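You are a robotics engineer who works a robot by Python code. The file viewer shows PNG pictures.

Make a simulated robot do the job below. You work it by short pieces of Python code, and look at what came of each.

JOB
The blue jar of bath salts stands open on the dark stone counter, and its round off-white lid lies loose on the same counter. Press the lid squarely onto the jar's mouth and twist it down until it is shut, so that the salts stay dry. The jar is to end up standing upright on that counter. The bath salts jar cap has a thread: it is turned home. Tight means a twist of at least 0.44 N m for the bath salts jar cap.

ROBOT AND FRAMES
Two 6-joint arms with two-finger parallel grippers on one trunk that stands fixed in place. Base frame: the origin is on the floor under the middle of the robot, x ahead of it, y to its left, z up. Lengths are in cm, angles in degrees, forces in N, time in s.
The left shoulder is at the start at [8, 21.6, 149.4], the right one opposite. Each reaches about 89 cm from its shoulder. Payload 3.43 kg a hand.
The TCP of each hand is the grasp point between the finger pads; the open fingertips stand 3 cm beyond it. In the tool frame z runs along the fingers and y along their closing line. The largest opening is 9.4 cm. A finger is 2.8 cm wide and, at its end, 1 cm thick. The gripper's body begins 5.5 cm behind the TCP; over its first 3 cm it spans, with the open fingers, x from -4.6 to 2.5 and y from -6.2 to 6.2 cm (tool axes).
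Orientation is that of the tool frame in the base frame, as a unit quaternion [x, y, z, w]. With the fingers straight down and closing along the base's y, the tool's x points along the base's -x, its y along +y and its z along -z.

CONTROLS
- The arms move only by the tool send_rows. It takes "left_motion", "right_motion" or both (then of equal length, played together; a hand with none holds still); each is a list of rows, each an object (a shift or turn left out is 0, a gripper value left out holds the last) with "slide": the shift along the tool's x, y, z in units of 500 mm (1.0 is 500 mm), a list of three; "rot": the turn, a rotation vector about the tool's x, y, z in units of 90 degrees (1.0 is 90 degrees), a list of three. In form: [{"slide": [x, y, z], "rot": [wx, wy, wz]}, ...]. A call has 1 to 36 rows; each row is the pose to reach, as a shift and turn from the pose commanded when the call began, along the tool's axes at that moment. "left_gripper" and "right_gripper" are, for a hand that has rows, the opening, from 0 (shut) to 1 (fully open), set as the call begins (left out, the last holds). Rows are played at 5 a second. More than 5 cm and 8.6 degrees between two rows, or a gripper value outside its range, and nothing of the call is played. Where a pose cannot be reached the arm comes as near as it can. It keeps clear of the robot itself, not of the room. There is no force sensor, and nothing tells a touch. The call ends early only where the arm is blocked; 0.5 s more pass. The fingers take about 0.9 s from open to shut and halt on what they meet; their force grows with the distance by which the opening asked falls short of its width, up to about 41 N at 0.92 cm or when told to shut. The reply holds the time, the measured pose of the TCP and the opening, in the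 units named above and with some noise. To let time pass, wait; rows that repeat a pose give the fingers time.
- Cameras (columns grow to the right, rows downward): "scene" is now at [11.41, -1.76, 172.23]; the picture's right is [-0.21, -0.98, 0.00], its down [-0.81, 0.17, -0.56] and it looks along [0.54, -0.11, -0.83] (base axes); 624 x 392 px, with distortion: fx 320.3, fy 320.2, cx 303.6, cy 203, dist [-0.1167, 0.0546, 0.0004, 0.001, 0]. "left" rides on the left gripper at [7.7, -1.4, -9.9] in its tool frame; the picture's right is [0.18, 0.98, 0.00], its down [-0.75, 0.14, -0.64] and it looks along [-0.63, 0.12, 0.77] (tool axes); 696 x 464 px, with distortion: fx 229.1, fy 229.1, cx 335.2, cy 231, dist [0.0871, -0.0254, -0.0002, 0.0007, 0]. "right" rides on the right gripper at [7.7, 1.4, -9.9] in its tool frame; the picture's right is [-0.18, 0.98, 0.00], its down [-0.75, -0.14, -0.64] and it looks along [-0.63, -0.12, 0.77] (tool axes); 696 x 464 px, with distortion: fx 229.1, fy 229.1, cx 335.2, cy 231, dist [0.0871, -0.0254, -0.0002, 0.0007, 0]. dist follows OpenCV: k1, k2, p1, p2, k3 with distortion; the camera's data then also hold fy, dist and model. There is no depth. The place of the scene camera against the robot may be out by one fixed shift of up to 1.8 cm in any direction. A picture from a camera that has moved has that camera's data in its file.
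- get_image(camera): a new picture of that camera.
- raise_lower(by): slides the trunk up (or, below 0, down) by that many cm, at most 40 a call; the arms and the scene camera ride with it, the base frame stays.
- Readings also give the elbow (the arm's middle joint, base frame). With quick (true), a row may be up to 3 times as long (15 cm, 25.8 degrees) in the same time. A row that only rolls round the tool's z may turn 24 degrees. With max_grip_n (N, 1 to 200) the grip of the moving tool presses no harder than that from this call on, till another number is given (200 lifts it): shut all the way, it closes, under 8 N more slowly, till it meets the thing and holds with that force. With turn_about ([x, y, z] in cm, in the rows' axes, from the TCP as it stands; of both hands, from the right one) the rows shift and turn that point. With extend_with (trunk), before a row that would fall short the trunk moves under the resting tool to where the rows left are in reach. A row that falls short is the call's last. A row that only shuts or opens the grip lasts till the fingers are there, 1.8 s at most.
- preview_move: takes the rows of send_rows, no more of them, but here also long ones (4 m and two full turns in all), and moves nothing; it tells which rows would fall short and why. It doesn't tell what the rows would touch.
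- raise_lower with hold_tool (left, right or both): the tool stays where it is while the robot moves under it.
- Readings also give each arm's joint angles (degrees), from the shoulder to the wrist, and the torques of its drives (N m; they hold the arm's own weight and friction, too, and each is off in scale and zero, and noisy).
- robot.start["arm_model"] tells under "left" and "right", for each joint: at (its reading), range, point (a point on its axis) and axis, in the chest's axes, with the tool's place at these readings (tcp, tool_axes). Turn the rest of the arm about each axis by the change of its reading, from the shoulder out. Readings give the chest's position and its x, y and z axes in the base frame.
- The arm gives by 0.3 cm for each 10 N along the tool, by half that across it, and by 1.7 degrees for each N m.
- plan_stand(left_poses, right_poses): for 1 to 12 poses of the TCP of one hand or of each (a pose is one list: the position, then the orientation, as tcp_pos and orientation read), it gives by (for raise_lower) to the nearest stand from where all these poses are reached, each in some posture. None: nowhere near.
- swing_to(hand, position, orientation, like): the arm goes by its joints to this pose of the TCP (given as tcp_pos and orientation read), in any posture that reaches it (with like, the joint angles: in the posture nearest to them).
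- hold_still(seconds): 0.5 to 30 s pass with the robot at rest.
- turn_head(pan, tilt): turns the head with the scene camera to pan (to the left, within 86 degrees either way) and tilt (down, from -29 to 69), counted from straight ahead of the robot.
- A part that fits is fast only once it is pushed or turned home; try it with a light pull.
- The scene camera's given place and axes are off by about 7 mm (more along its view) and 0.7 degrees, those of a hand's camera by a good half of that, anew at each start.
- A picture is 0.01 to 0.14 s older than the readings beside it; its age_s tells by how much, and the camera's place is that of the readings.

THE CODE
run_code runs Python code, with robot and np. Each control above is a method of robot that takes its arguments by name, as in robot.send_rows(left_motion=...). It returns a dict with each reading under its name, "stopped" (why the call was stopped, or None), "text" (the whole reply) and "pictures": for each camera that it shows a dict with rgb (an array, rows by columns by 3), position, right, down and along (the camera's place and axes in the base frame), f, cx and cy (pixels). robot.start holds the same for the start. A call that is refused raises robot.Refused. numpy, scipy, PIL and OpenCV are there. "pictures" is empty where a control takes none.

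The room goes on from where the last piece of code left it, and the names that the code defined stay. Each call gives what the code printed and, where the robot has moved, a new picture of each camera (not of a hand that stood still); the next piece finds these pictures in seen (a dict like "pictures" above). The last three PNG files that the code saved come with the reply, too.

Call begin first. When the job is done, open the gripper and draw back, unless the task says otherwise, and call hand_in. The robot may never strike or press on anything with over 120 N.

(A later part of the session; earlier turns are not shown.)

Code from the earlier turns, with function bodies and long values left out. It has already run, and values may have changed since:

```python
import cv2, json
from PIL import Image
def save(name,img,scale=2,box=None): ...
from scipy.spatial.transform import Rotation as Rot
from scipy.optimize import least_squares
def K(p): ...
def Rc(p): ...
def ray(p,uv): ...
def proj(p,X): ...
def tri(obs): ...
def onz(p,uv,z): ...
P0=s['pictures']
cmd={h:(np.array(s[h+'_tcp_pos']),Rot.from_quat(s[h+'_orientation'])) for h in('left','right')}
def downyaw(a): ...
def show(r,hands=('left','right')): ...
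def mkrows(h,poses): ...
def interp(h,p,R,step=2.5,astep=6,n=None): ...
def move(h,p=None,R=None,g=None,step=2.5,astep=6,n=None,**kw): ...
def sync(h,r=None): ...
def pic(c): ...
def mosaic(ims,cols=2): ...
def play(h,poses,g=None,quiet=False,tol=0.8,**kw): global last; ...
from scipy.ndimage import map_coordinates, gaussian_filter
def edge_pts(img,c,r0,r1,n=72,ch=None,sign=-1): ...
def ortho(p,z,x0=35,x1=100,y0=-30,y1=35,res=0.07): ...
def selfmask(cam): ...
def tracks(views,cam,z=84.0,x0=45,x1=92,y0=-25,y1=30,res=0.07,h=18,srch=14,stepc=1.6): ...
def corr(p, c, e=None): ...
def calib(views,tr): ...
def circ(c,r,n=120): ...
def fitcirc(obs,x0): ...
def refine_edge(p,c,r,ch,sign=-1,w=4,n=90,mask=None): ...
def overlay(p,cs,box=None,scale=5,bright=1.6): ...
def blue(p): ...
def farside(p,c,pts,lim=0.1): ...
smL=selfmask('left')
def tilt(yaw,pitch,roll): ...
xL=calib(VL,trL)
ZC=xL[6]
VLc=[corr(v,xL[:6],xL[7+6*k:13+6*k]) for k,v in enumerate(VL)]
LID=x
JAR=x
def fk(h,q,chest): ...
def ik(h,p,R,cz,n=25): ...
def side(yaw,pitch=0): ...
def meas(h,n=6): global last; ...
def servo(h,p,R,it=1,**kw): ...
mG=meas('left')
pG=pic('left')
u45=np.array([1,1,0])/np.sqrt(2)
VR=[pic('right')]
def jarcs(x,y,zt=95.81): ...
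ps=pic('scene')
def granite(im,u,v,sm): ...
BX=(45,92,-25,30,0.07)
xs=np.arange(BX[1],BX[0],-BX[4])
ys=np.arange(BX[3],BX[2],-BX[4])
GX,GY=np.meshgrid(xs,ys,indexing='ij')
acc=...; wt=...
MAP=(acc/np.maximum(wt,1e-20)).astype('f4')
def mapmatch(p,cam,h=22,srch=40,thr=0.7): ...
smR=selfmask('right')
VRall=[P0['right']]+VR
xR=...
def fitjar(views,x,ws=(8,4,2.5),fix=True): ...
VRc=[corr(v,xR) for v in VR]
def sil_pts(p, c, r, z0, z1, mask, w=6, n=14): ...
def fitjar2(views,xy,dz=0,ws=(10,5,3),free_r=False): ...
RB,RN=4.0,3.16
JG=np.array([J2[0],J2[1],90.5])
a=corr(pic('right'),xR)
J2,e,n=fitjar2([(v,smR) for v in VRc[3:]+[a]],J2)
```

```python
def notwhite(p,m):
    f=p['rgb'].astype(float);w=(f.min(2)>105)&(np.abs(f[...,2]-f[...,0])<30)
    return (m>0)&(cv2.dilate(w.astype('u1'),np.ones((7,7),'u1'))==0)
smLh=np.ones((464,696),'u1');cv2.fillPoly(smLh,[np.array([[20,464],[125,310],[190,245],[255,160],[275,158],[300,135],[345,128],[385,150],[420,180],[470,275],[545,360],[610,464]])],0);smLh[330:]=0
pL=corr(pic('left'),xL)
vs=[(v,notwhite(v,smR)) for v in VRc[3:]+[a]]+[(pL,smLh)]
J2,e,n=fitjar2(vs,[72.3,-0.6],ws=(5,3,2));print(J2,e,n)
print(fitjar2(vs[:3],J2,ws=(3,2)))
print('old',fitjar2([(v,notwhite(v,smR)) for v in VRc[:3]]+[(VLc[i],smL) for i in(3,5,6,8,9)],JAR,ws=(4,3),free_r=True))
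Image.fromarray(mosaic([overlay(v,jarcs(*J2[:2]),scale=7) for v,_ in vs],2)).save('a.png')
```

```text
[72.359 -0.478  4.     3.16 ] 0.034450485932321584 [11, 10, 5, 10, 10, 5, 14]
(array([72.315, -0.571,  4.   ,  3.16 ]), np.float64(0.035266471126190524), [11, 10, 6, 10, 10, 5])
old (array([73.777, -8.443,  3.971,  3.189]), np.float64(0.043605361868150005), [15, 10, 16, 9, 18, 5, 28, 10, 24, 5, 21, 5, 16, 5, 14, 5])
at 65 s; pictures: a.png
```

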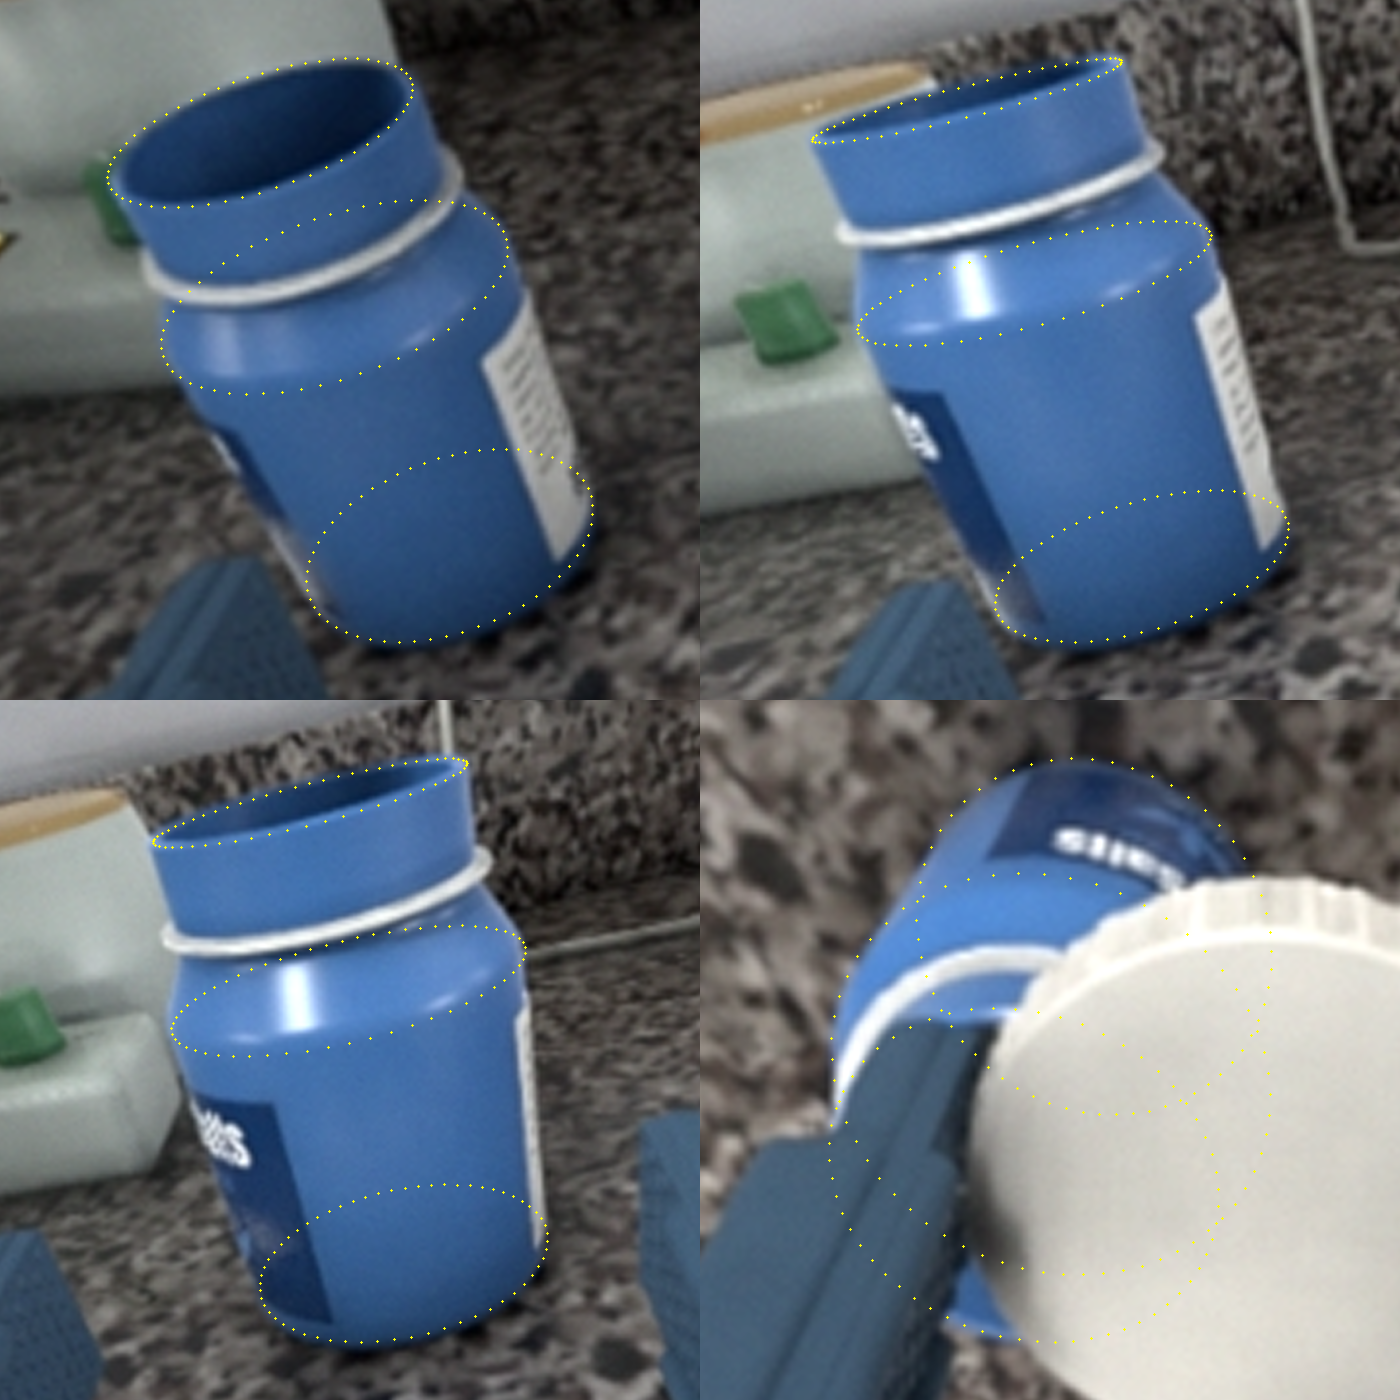

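```python
RB,RN=3.98,3.18
JG=np.array([72.35,-0.5,90.7]);bR=np.array([0.15,-0.02,0.18])
move('right',JG-7*u45-bR,side(45),step=1.2)
print(meas('right'));a2=corr(pic('right'),xR)
print(fitjar2([(a2,notwhite(a2,smR)),(pL,smLh)],J2,ws=(4,2)))
Image.fromarray(overlay(a2,jarcs(*JG[:2]),box=(170,0,500,280),scale=3)).save('a.png')
```

```text
t 66.5 stopped None
  right [67.42 -5.34 90.62] dp [0.17 0.09 0.1 ] drot [0.24 0.27 0.23] w 9.39 q [-2.1, 16.3, 0.0, 67.3, 96.9, -43.4, 80.8] tq [0.32, 19.1, -2.05, 7.64, 0.67, 0.06, 0.28]
(array([67.4 , -5.35, 90.61]), Rotation.from_matrix(array([[ 0.003,  0.709,  0.705],
                            [-0.003, -0.705,  0.709],
                            [ 1.   , -0.004,  0.   ]])), array([ 0.193, 19.637, -1.997,  7.93 ,  0.62 ,  0.103,  0.293]), np.float64(9.39))
(array([72.273, -0.444,  3.98 ,  3.18 ]), np.float64(0.02082994937020155), [11, 10, 14])
at 68 s; pictures: scene, right, a.png
```

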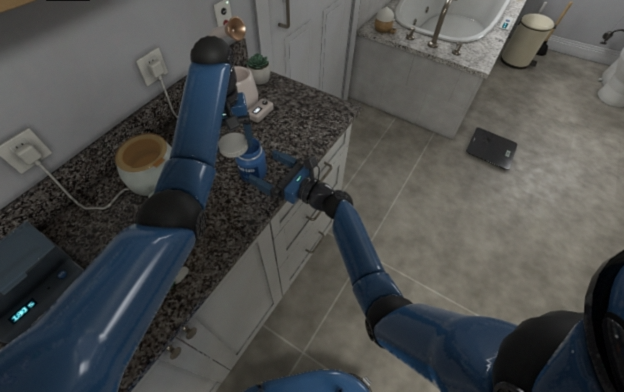

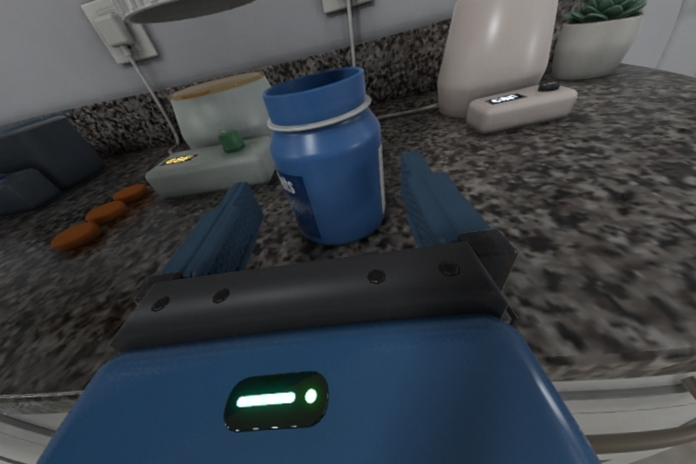

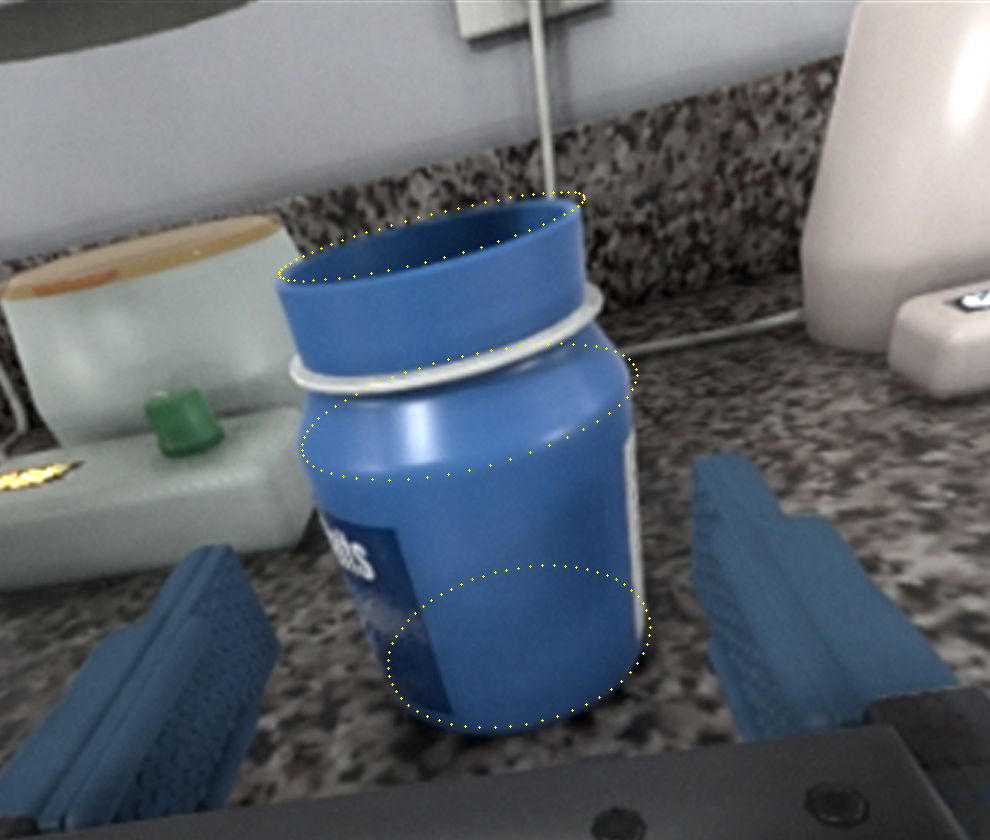

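```python
JG=np.array([72.3,-0.46,90.7]);bR=np.array([0.17,0.06,0.12])
move('right',JG-bR,side(45),step=1.0)
a3=corr(pic('right'),xR)
print(fitjar2([(a3,notwhite(a3,smR)),(pL,smLh)],J2,ws=(4,2)))
Image.fromarray(overlay(a3,jarcs(*JG[:2]),box=(170,0,500,280),scale=3)).save('a.png')
```

```text
t 69.9 stopped None
  right [72.25 -0.49 90.59] dp [0.12 0.03 0.01] drot [0.19 0.17 0.18] w 9.39 q [-7.5, 27.4, 0.0, 50.1, 105.7, -39.4, 70.3] tq [-0.25, 22.83, -1.91, 8.04, 0.44, 0.01, 0.34]
(array([72.307, -0.463,  3.98 ,  3.18 ]), np.float64(0.009230874306167314), [10, 14])
at 70 s; pictures: scene, right, a.png
```

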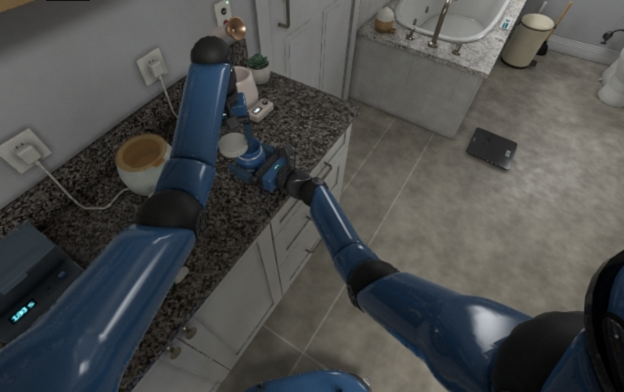

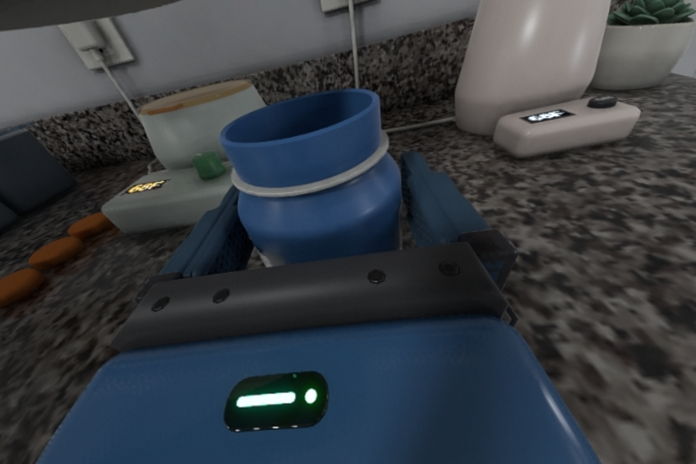

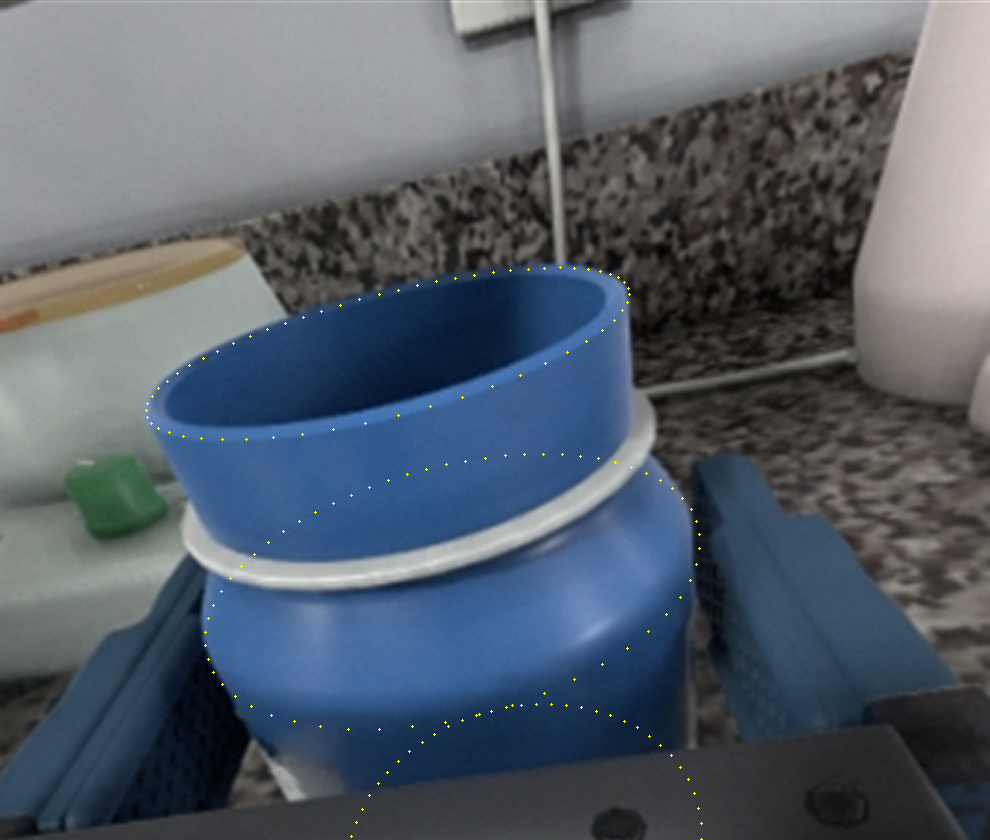

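```python
move('right',g=0.0,n=1,max_grip_n=35)
robot.hold_still(seconds=0.6)
mJ=meas('right');print(mJ[0],mJ[2],mJ[3])
a4=corr(pic('right'),xR)
if 7.4<mJ[3]<8.2:
    z0=cmd['right'][0][2]
    move('right',cmd['right'][0]+[0,0,0.8],step=0.3)
    m=meas('right');print(m[0],m[2],m[3])
    WP=np.array([67,-1,z0+0.8])-[bR[0],bR[1],0]
    move('right',WP,step=0.8)
    m=meas('right');print(m[0],m[2],m[3])
    move('right',WP-[0,0,0.7],step=0.25)
    m=meas('right');print(m[0],m[2],m[3])
a5=corr(pic('right'),xR)
Image.fromarray(np.hstack([overlay(a4,jarcs(*JG[:2]),box=(200,50,440,280),scale=3),overlay(a5,jarcs(*(JG[:2]+m[0][:2]-mJ[0][:2])),box=(200,50,440,280),scale=3)])).save('a.png')
```

```text
t 71.0 stopped None
  right [72.15 -0.49 90.64] dp [0.02 0.03 0.06] drot [ 0.18 -0.01  0.26] w 8.14 q [-7.4, 27.5, 0.0, 49.9, 106.0, -39.6, 69.9] tq [0.26, 21.89, -1.94, 7.42, 0.26, 0.16, 0.23]
[72.157 -0.49  90.64 ] [ 0.233 21.78  -2.007  6.667  0.183  0.09   0.157] 8.14
t 74.0 stopped None
  right [72.22 -0.51 91.45] dp [0.09 0.01 0.07] drot [ 0.21 -0.09  0.08] w 8.14 q [-7.5, 26.7, 0.0, 52.7, 103.6, -38.9, 72.9] tq [0.69, 24.98, -1.98, 8.07, 0.74, -0.12, 0.27]
[72.177 -0.527 91.463] [ 0.12  24.32  -1.99   8.353  0.66  -0.05   0.307] 8.14
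t 77.3 stopped None
  right [67.1  -1.09 91.69] dp [ 0.27 -0.03  0.31] drot [ 0.11 -0.04  0.18] w 8.14 q [-7.7, 16.1, 0.0, 69.2, 96.4, -37.7, 82.1] tq [0.14, 20.97, -1.96, 8.4, 0.73, 0.05, 0.26]
[67.137 -1.093 91.653] [ 0.233 20.547 -2.007  8.553  0.667  0.103  0.317] 8.14
t 79.6 stopped None
  right [66.96 -1.01 90.78] dp [0.13 0.05 0.1 ] drot [ 0.11 -0.04  0.18] w 8.14 q [-7.8, 16.2, 0.0, 67.6, 98.3, -37.9, 79.7] tq [-0.19, 20.2, -1.93, 8.43, 0.7, 0.12, 0.3]
[66.95 -1.   90.78] [ 0.107 20.453 -2.01   8.593  0.663  0.057  0.3  ] 8.14
at 81 s; pictures: scene, right, a.png
```

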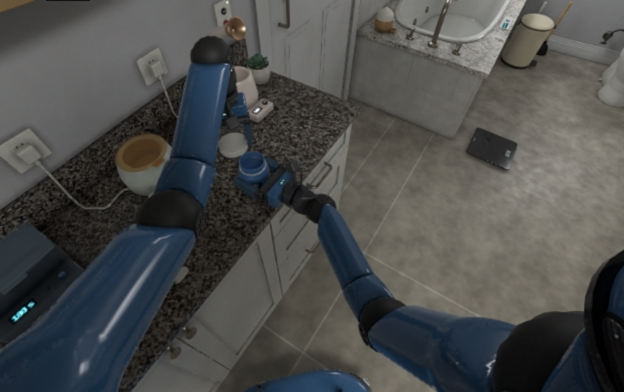

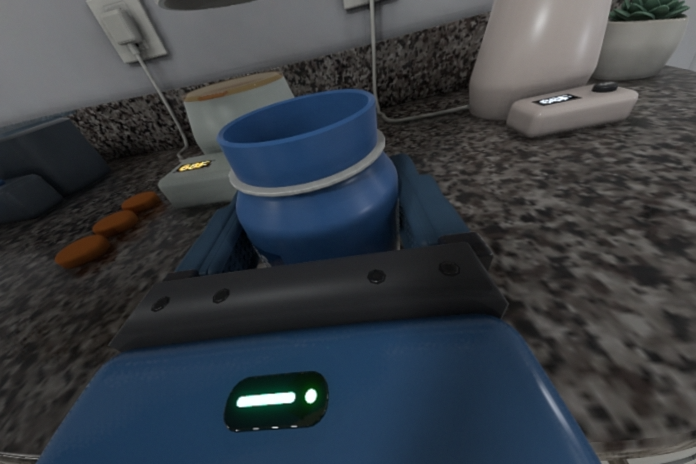

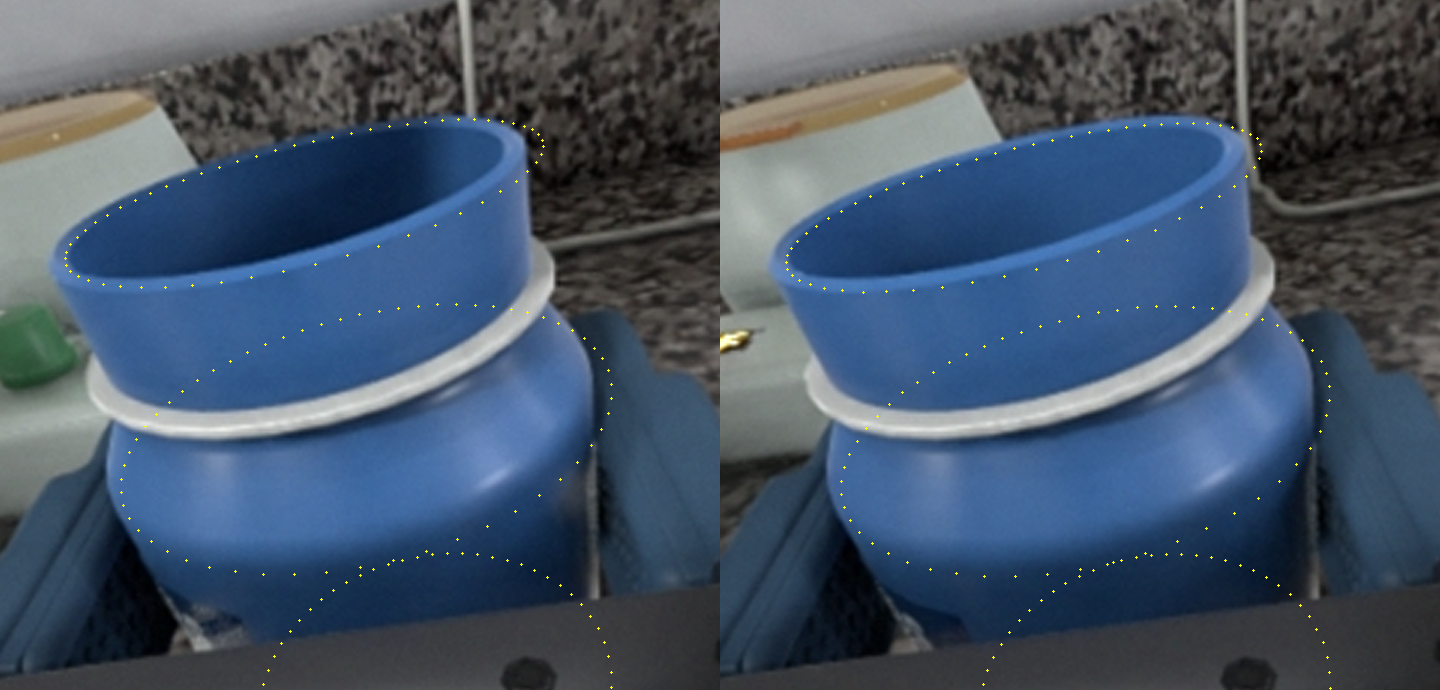

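```python
move('right',cmd['right'][0]-[0,0,0.2],n=2)
mJ2=meas('right');print(mJ2[0],mJ2[2],mJ2[3])
VJ=[]
for p,a_ in[([68.8,6,102],0),([68.8,7,101],30),([68.8,5,102],75),([68.8,5,102],115)]:
    move('left',p,downyaw(a_),astep=8);robot.hold_still(seconds=0.5);VJ.append(corr(pic('left'),xL))
Image.fromarray(mosaic([v['rgb'] for v in VJ])).save('a.png')
```

```text
t 81.7 stopped None
  right [66.87 -0.87 90.78] dp [0.04 0.19 0.3 ] drot [ 0.18 -0.01  0.26] w 8.14 q [-7.8, 16.2, 0.0, 67.4, 98.6, -37.9, 79.4] tq [-0.56, 19.05, -2.01, 8.27, 0.48, 0.1, 0.32]
[66.88 -0.86 90.77] [ 0.44  18.833 -1.973  7.633  0.28   0.183  0.227] 8.14
t 83.9 stopped None
  left [ 68.88   6.1  102.28] dp [0.08 0.1  0.28] drot [0.   0.   0.11] w 6.91 q [-14.3, 55.6, 0.0, 56.5, 0.0, -112.2, 14.4] tq [-0.53, 19.43, -0.12, 3.85, -0.04, 0.19, 0.24]
t 85.8 stopped None
  left [ 68.79   6.98 101.09] dp [-0.01 -0.02  0.09] drot [ 0.14 -0.08  0.02] w 6.91 q [-13.5, 54.2, 0.0, 57.4, -0.1, -111.5, 43.5] tq [0.79, 18.87, -0.11, 4.29, 0.01, 0.09, 0.3]
t 87.9 stopped None
  left [ 68.77   4.84 102.18] dp [-0.03 -0.16  0.18] drot [ 0.21 -0.27  0.21] w 6.91 q [-15.4, 55.8, 0.0, 56.0, -0.3, -111.6, 90.6] tq [0.33, 19.84, -0.53, 3.52, 0.05, 0.28, 0.27]
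t 89.7 stopped None
  left [ 68.79   4.8  102.14] dp [-0.01 -0.2   0.14] drot [ 0.04 -0.16  0.16] w 6.91 q [-15.4, 55.8, 0.0, 55.8, 0.0, -111.5, 130.5] tq [0.12, 18.82, 0.15, 4.12, -0.06, 0.11, 0.29]
at 90 s; pictures: scene, right, left, a.png
```

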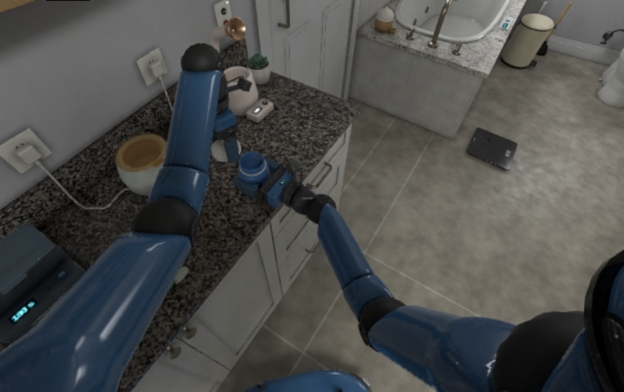

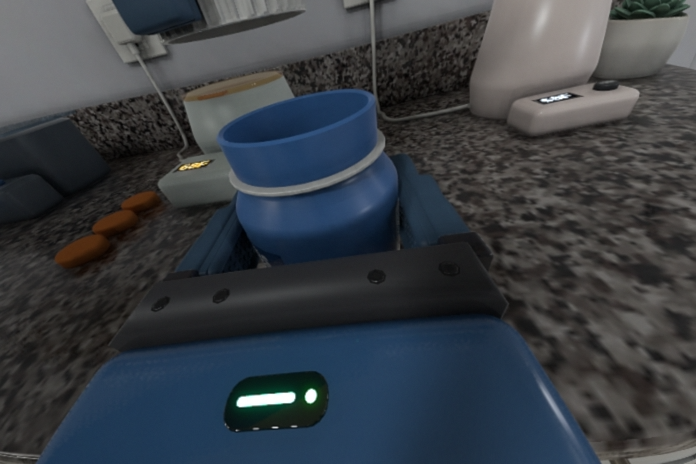

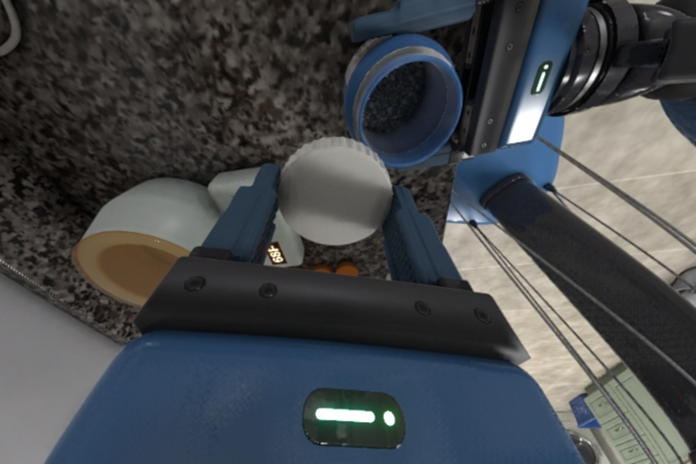

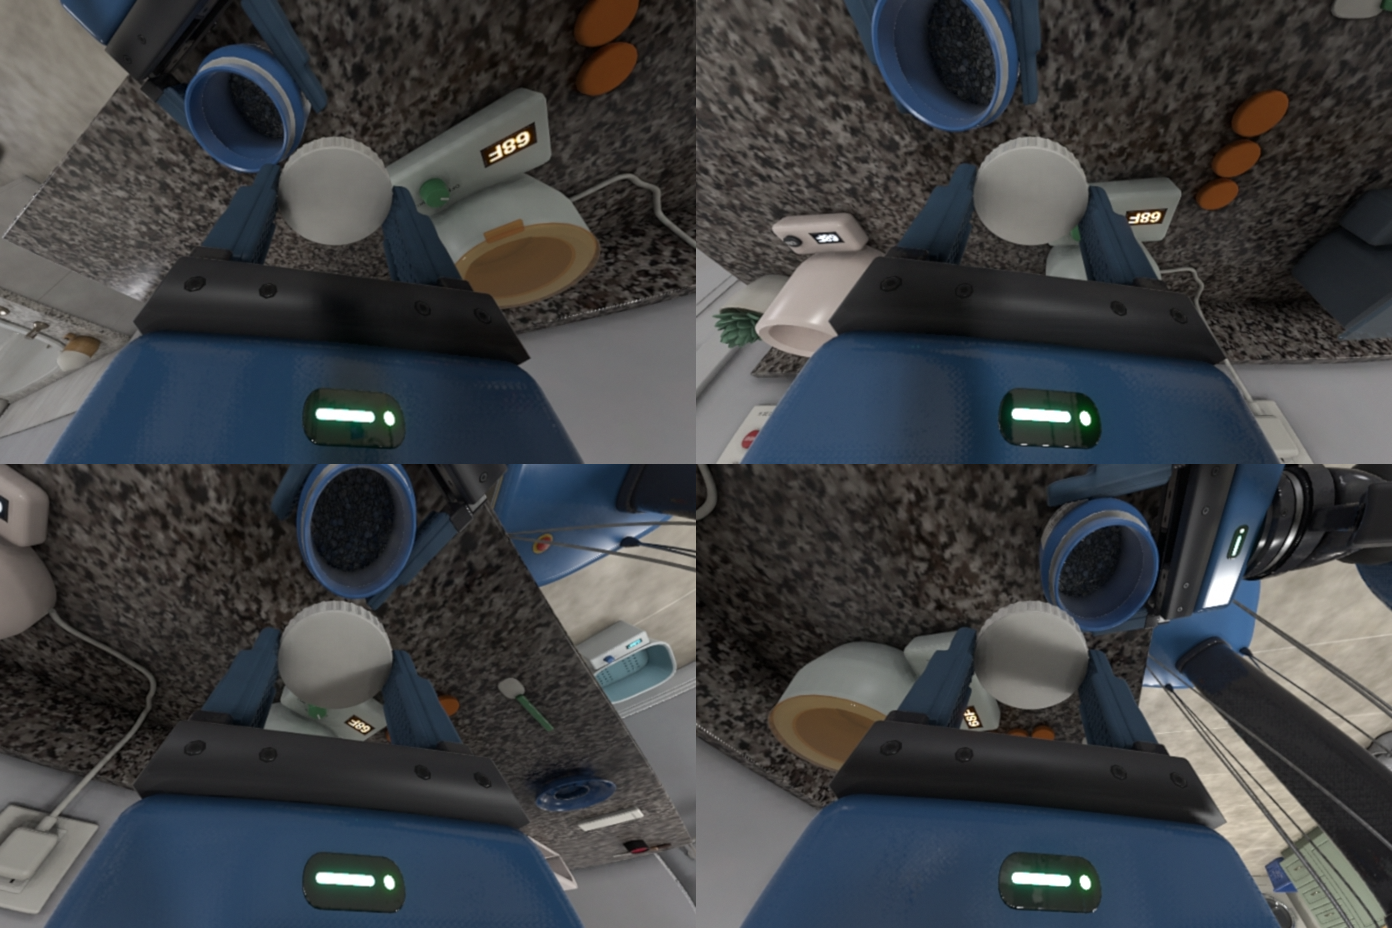

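```python
def circ3(x,r,n=120,dz=0):
    a=np.linspace(0,2*np.pi,n,endpoint=False)
    return Rot.from_rotvec([x[3],x[4],0],degrees=True).apply(np.c_[r*np.cos(a),r*np.sin(a),np.full(n,dz)])+x[:3]
def edges3(p,x,r,ch,sign,w,sel=None,mask=None,dz=0,n=120):
    C=circ3(x,r,n,dz);U=proj(p,C);U2=proj(p,circ3(x,r+0.05,n,dz))
    t=np.roll(U,-1,0)-np.roll(U,1,0);N=np.c_[t[:,1],-t[:,0]];N/=np.linalg.norm(N,axis=1,keepdims=True);N*=np.sign((N*(U2-U)).sum(1))[:,None]
    v=x[:2]-p['position'][:2];v/=np.linalg.norm(v);fs=(C[:,:2]-x[:2])@v/r
    g=gaussian_filter(ch,0.5);rr=np.arange(-w,w+.01,0.1);out=[]
    for u,nv,f_ in zip(U,N,fs):
        if sel is not None and not sel(f_): continue
        if not(w<u[0]<695-w and w<u[1]<463-w): continue
        if mask is not None and not mask[int(u[1]),int(u[0])]: continue
        val=map_coordinates(g,[u[1]+rr*nv[1],u[0]+rr*nv[0]],order=1);d=np.gradient(gaussian_filter(val,5));d=np.abs(d) if sign==0 else sign*d;k=d.argmax()
        if 0<k<len(rr)-1: out.append(u+rr[k]*nv)
    return np.array(out).reshape(-1,2)
def pdist(pts,U):
    d=np.linalg.norm(pts[:,None]-U[None],axis=2).argmin(1)
    t=U[(d+1)%len(U)]-U[d-1];t/=np.linalg.norm(t,axis=1,keepdims=True);e=pts-U[d]
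    return e[:,0]*t[:,1]-e[:,1]*t[:,0]
def fit3(views,x,r,ws=(6,3,2),tiltsd=10,rsd=0.001):
    # views: (pic, channel, sign, sel, mask)
    x=np.r_[x[:5],r].astype(float)
    for w in ws:
        obs=[(p,edges3(p,x,x[5],ch,sg,w,sel,m)) for p,ch,sg,sel,m in views]
        def f(y): return np.concatenate([pdist(u,proj(p,circ3(y,y[5],360))) for p,u in obs if len(u)]+[y[3:5]/tiltsd,[(y[5]-r)/rsd*0.3]])
        so=least_squares(f,x,loss='cauchy',f_scale=0.5);x=so.x
    return x,np.median(np.abs(so.fun)),[len(u) for _,u in obs]
def ov3(p,items,box=None,size=600,bright=1.5):
    im=np.clip(p['rgb']*bright,0,255).astype('u1');Us=[proj(p,circ3(x,r,72,dz)) for x,r,dz in items]
    if box is None:
        U=np.vstack(Us);m=(U.min(0)+U.max(0))/2;hw=(U.max(0)-U.min(0)).max()/2*1.25;box=(m[0]-hw,m[1]-hw,m[0]+hw,m[1]+hw)
    sc=size/(box[2]-box[0]);A=np.array([[sc,0,-box[0]*sc],[0,sc,-box[1]*sc]],float)
    im=cv2.warpAffine(im,A,(size,int(round((box[3]-box[1])*sc))),flags=cv2.INTER_CUBIC)
    for U,c in zip(Us,[(255,255,0),(255,0,0),(0,255,0),(255,0,255)]*3):
        for u in U: cv2.circle(im,tuple(int(round(t)) for t in(u-box[:2])*sc),1,c,-1)
    return im
aR=corr(pic('right'),xR)
x0=np.array([66.85,-0.75,95.85,0,0])
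vl=[(p,blue(p),-1,lambda f:f>-0.2,smLh) for p in VJ]
print('left only',fit3(vl,x0,3.17,rsd=0.1))
vr=[(aR,blue(aR),-1,lambda f:f>-0.3,None)]
print('right only',fit3(vr,x0,3.17,ws=(8,4,2)))
RIM,e,n=fit3(vl+vr,x0,3.17,rsd=0.1);print('both',RIM,e,n)
Image.fromarray(mosaic([ov3(p,[(RIM,RIM[5],0)]) for p in VJ+[aR]],3)).save('a.png')
# lid in the left hand
r=robot.hold_still(seconds=0.5);pq=corr(pic('left'),xL);Rt=Rot.from_quat(r['left_orientation']);pt=np.array(r['left_tcp_pos'])
LH,e,n=fit3([(pq,pq['rgb'].astype(float).mean(2),-1,None,None)],np.r_[pt+[0,0,-1.85],0,0],3.5,tiltsd=0.3)
print('lid in hand',Rt.inv().apply(LH[:3]-pt),LH,e,n)
Image.fromarray(ov3(pq,[(LH,3.5,0),(LH,3.55,-1.43)],size=800)).save('b.png')
```

```text
left only (array([67.131, -0.809, 95.975,  3.33 ,  2.492,  3.177]), np.float64(0.2360431547581413), [50, 56, 59, 48])
right only (array([66.929, -0.757, 95.812,  0.48 , -0.838,  3.17 ]), np.float64(0.11748428539250634), [72])
both [67.072 -0.754 95.814  0.333 -0.036  3.221] 0.28764750320022064 [50, 56, 58, 48, 72]
lid in hand [ 0.022 -0.118  2.232] [68.906  4.829 99.909  7.586  7.821  3.5  ] 0.412237720281774 [119]
at 91 s; pictures: scene, a.png, b.png
```

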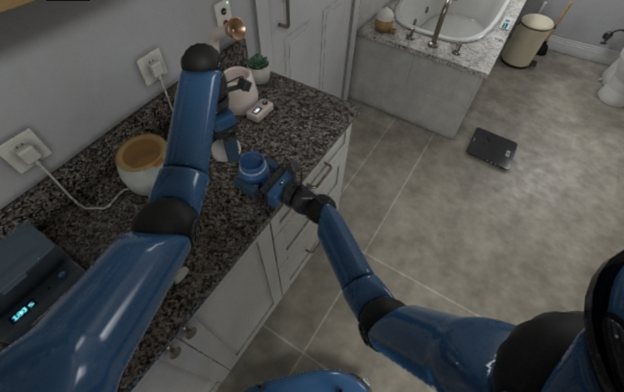

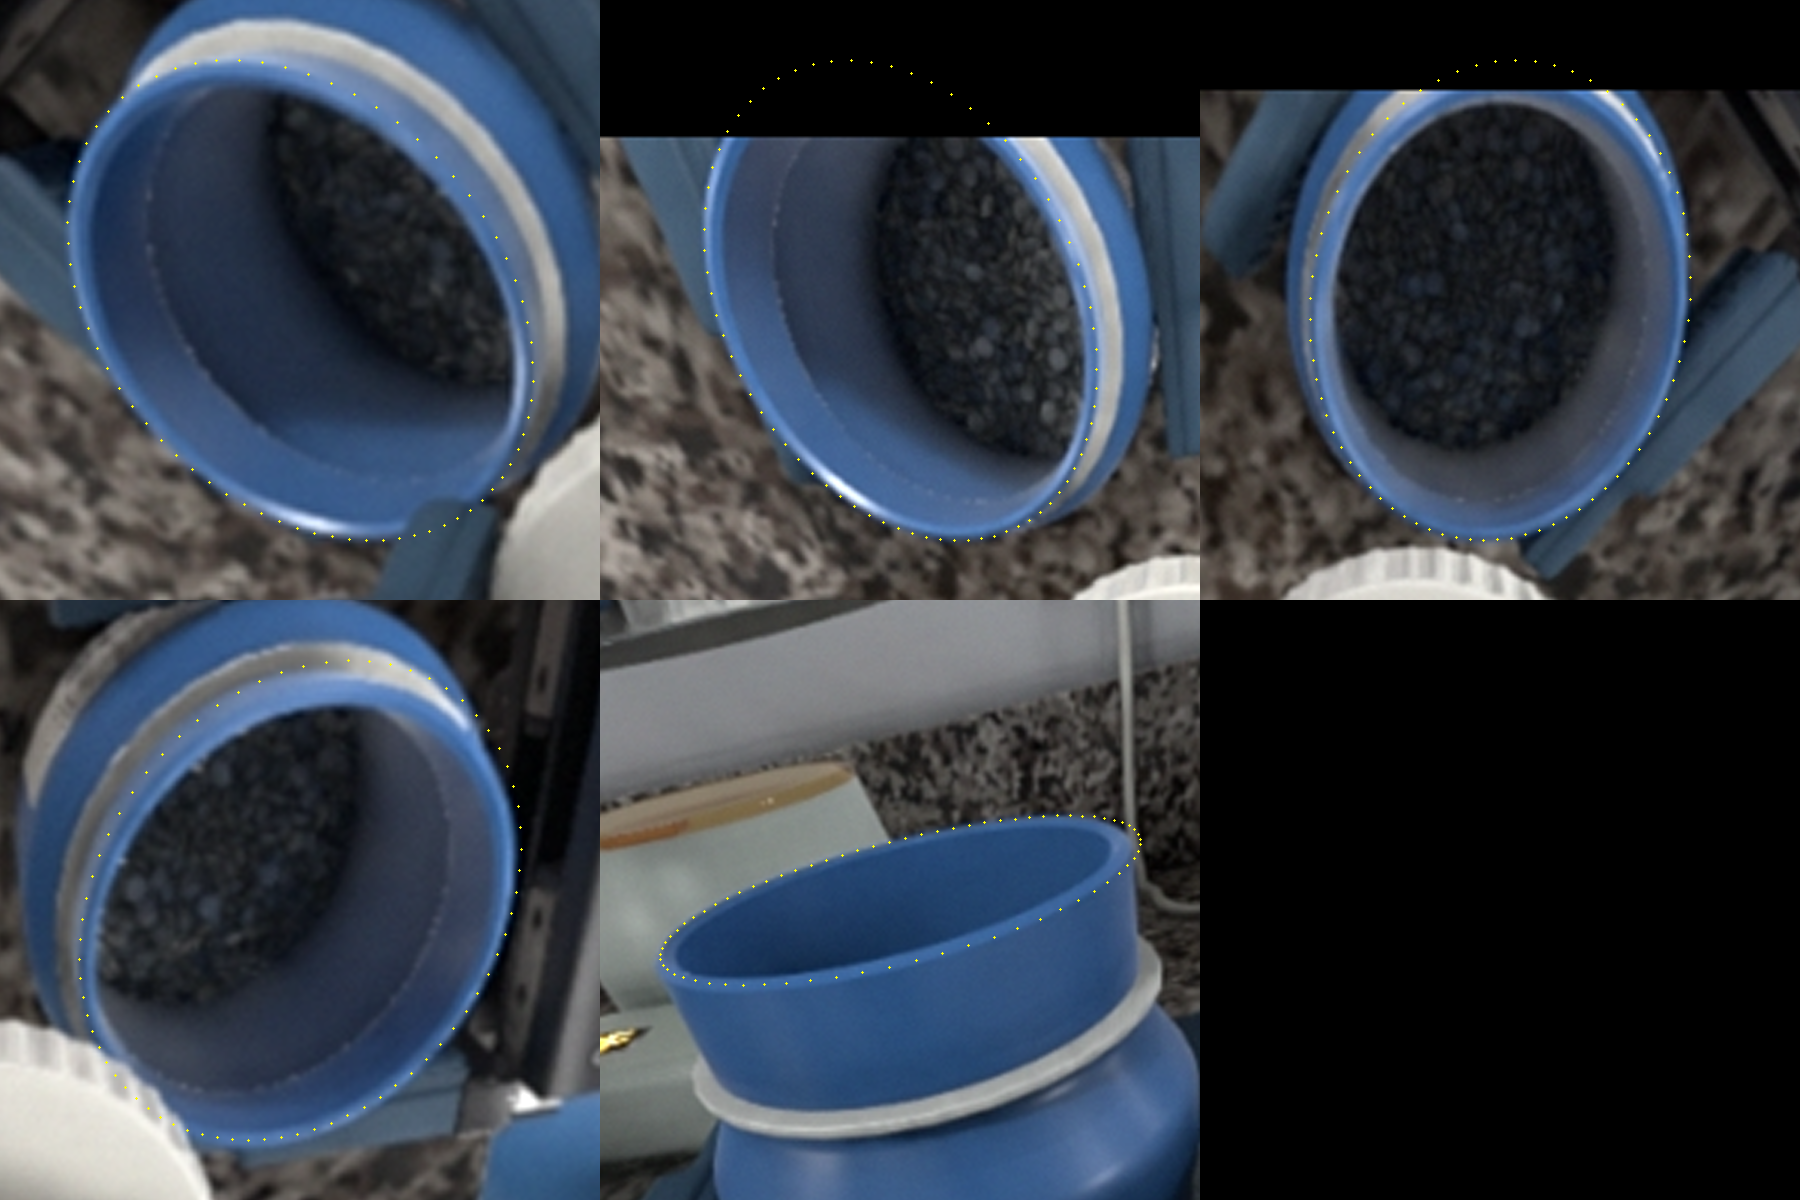

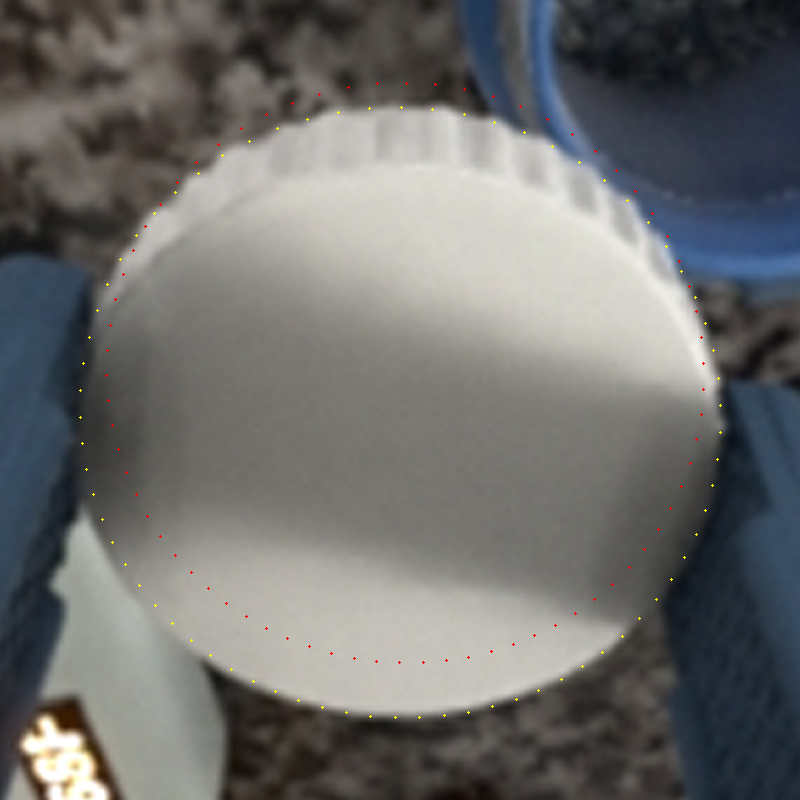

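```python
def lid_in_hand(p,pt,Rt):
    g=p['rgb'].astype(float).mean(2);o=np.array([0.1,0.05,1.84])
    for w in(4,2):
        x=np.r_[pt+Rt.apply(o),0,0]
        u1=edges3(p,x,3.5,g,-1,w,lambda f:f>0.3);u2=edges3(p,x,3.55,g,-1,w,lambda f:f<-0.75,dz=-1.43)
        def f(o):
            x=np.r_[pt+Rt.apply(o),0,0]
            return np.r_[pdist(u1,proj(p,circ3(x,3.5,360))),pdist(u2,proj(p,circ3(x,3.55,360,-1.43))),(o[2]-1.84)*100]
        so=least_squares(f,o,loss='cauchy',f_scale=0.5);o=so.x
    return o,np.median(np.abs(so.fun))
print(lid_in_hand(pq,pt,Rt),lid_in_hand(corr(pG,xL),mG[0],mG[1]))
OFF=lid_in_hand(pq,pt,Rt)[0]*[1,1,0]
CEN=np.array([67.0,-0.77,0]);bL=np.array([0.0,-0.1,0.15])
def lidpose(z,yaw): 
    R=downyaw(yaw);return (CEN+[0,0,z]-R.apply(OFF)-bL,R)
move('left',*lidpose(102,140),step=1.5)
move('left',*lidpose(99.9,140),step=0.7)
mL=meas('left');print(mL[0],mL[2],'lid centre',mL[0]+mL[1].apply(OFF))
aR=corr(pic('right'),xR)
xl=np.r_[mL[0]+mL[1].apply(OFF+[0,0,1.84]),0,0]
RIMr=fit3([(aR,blue(aR),-1,lambda f:f>-0.3,None)],x0,3.17,ws=(8,4,2))[0];print(RIMr)
Image.fromarray(ov3(aR,[(RIMr,3.17,0),(xl,3.55,0),(xl,3.55,-1.43)],box=(180,10,440,220),size=1300)).save('a.png')
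```

```text
(array([-0.202, -0.069,  1.936]), np.float64(0.14523552416724456)) (array([0.038, 0.056, 1.975]), np.float64(0.09113817521066954))
t 92.1 stopped None
  left [ 66.91  -1.   101.91] dp [-0.2  -0.15  0.06] drot [ 0.22 -0.08 -0.13] w 6.91 q [-21.0, 56.0, 0.0, 55.2, -0.2, -111.0, 160.8] tq [0.4, 19.17, -0.18, 3.8, 0.07, 0.26, 0.22]
t 93.1 stopped None
  left [67.1  -0.96 99.82] dp [-0.01 -0.11  0.07] drot [ 0.07 -0.15  0.23] w 6.91 q [-20.9, 55.3, 0.0, 52.7, -0.2, -108.0, 161.2] tq [0.12, 18.98, -0.15, 4.08, -0.06, 0.16, 0.24]
[67.063 -0.95  99.847] [ 0.1   19.26  -0.113  4.003 -0.01   0.227  0.307] lid centre [66.952 -0.768 99.847]
[66.706 -0.664 95.676  3.758 -4.952  3.17 ]
at 95 s; pictures: scene, left, a.png
```

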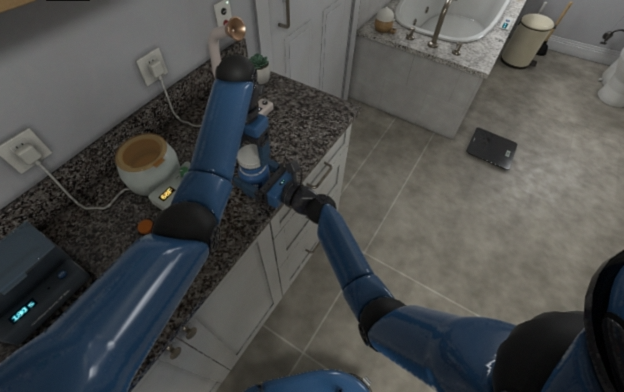

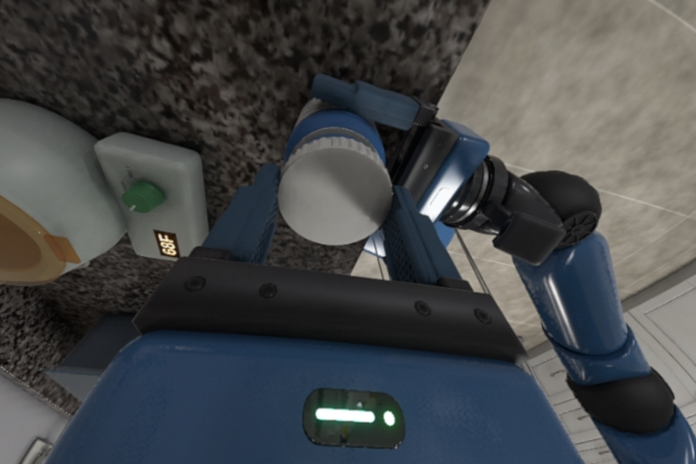

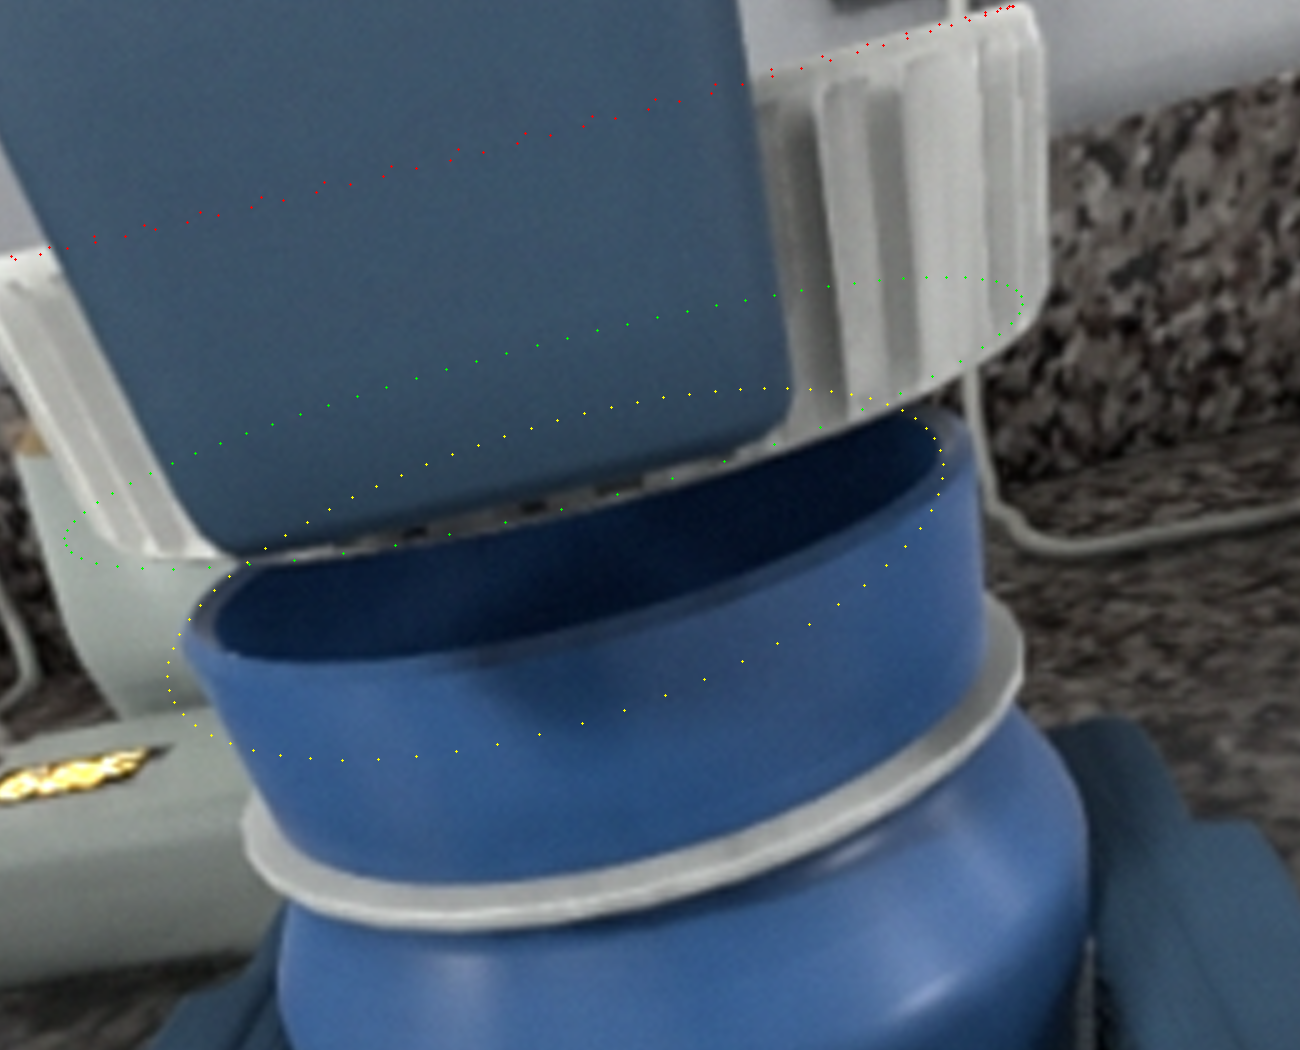

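```python
pn=pic('left')
Image.fromarray(np.hstack([cv2.resize(p['rgb'][125:255,265:405],None,fx=5,fy=5,interpolation=cv2.INTER_CUBIC) for p in(pG,pn)])).save('b.png')
def inframe(p,ref):
    q=dict(ref);q['rgb']=p['rgb'];return q
pGc=corr(pG,xL)
for p in(pG,VJ[0],VJ[1],pq,pn): print(lid_in_hand(inframe(p,pGc),mG[0],mG[1]))
aF=aR   # fixed reference frame for the right camera
RIMf=fit3([(inframe(a5,aF),blue(a5),-1,lambda f:f>-0.3,None)],x0,3.17,ws=(8,4,2),tiltsd=0.3)[0];print('rim',RIMf)
def side_edges(p,c,r,zs,ch,w=6,sign=0):
    v=np.array(c[:2])-p['position'][:2];D=np.linalg.norm(v);v/=D;t=np.array([-v[1],v[0]]);res=[]
    for sg in(-1,1):
        xy=np.array(c[:2])-v*r*r/D+sg*t*r*np.sqrt(1-r*r/D/D);an=[]
        for z in zs:
            u=proj(p,[*xy,z])[0];u2=proj(p,[*(xy+sg*t*0.1),z])[0];u3=proj(p,[*xy,z+0.1])[0]
            a=u3-u;nv=np.array([a[1],-a[0]]);nv/=np.linalg.norm(nv);nv*=np.sign(nv@(u2-u))
            rr=np.arange(-w,w,0.1);val=map_coordinates(gaussian_filter(ch,0.4),[u[1]+rr*nv[1],u[0]+rr*nv[0]],order=1);d=np.gradient(gaussian_filter(val,5));d=np.abs(d) if sign==0 else sign*d;k=d.argmax()
            e=ray(p,u+rr[k]*nv);an.append(np.arctan2(e[1],e[0]))
        res.append(np.median(an))
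    mid=np.mean(res);half=(res[1]-res[0])/2
    return np.degrees(mid),np.degrees(half),p['position'][:2]+r/np.sin(half)*np.array([np.cos(mid),np.sin(mid)])
def rel(p,zl):
    p=inframe(p,aF)
    print(' neck',side_edges(p,RIMf,3.17,np.linspace(94.9,95.6,8),blue(p),sign=-1))
    print(' lid ',side_edges(p,RIMf,3.55,np.linspace(zl+0.2,zl+1.1,8),p['rgb'].astype(float).mean(2),w=10,sign=-1))
rel(aR,mL[0][2]-3.27)
Image.fromarray(ov3(aR,[(RIMf,3.17,0),(RIMf,3.55,0.77),(RIMf,3.55,2.2)],box=(160,0,440,220),size=1300)).save('a.png')
```

```text
(array([0.038, 0.056, 1.975]), np.float64(0.09113817521066954))
(array([0.039, 0.062, 1.988]), np.float64(0.1836490383225567))
(array([0.035, 0.049, 1.989]), np.float64(0.19463112195899512))
(array([0.042, 0.075, 1.964]), np.float64(0.14758268523951495))
(array([0.033, 0.059, 1.975]), np.float64(0.10188484121045896))
rim [66.944 -0.739 95.804  0.44  -0.784  3.17 ]
 neck (np.float64(56.18888161177948), np.float64(17.63714938895736), array([66.913, -0.814]))
 lid  (np.float64(55.0332472457604), np.float64(19.67651393027939), array([67.133, -0.867]))
at 95 s; pictures: b.png, a.png
```

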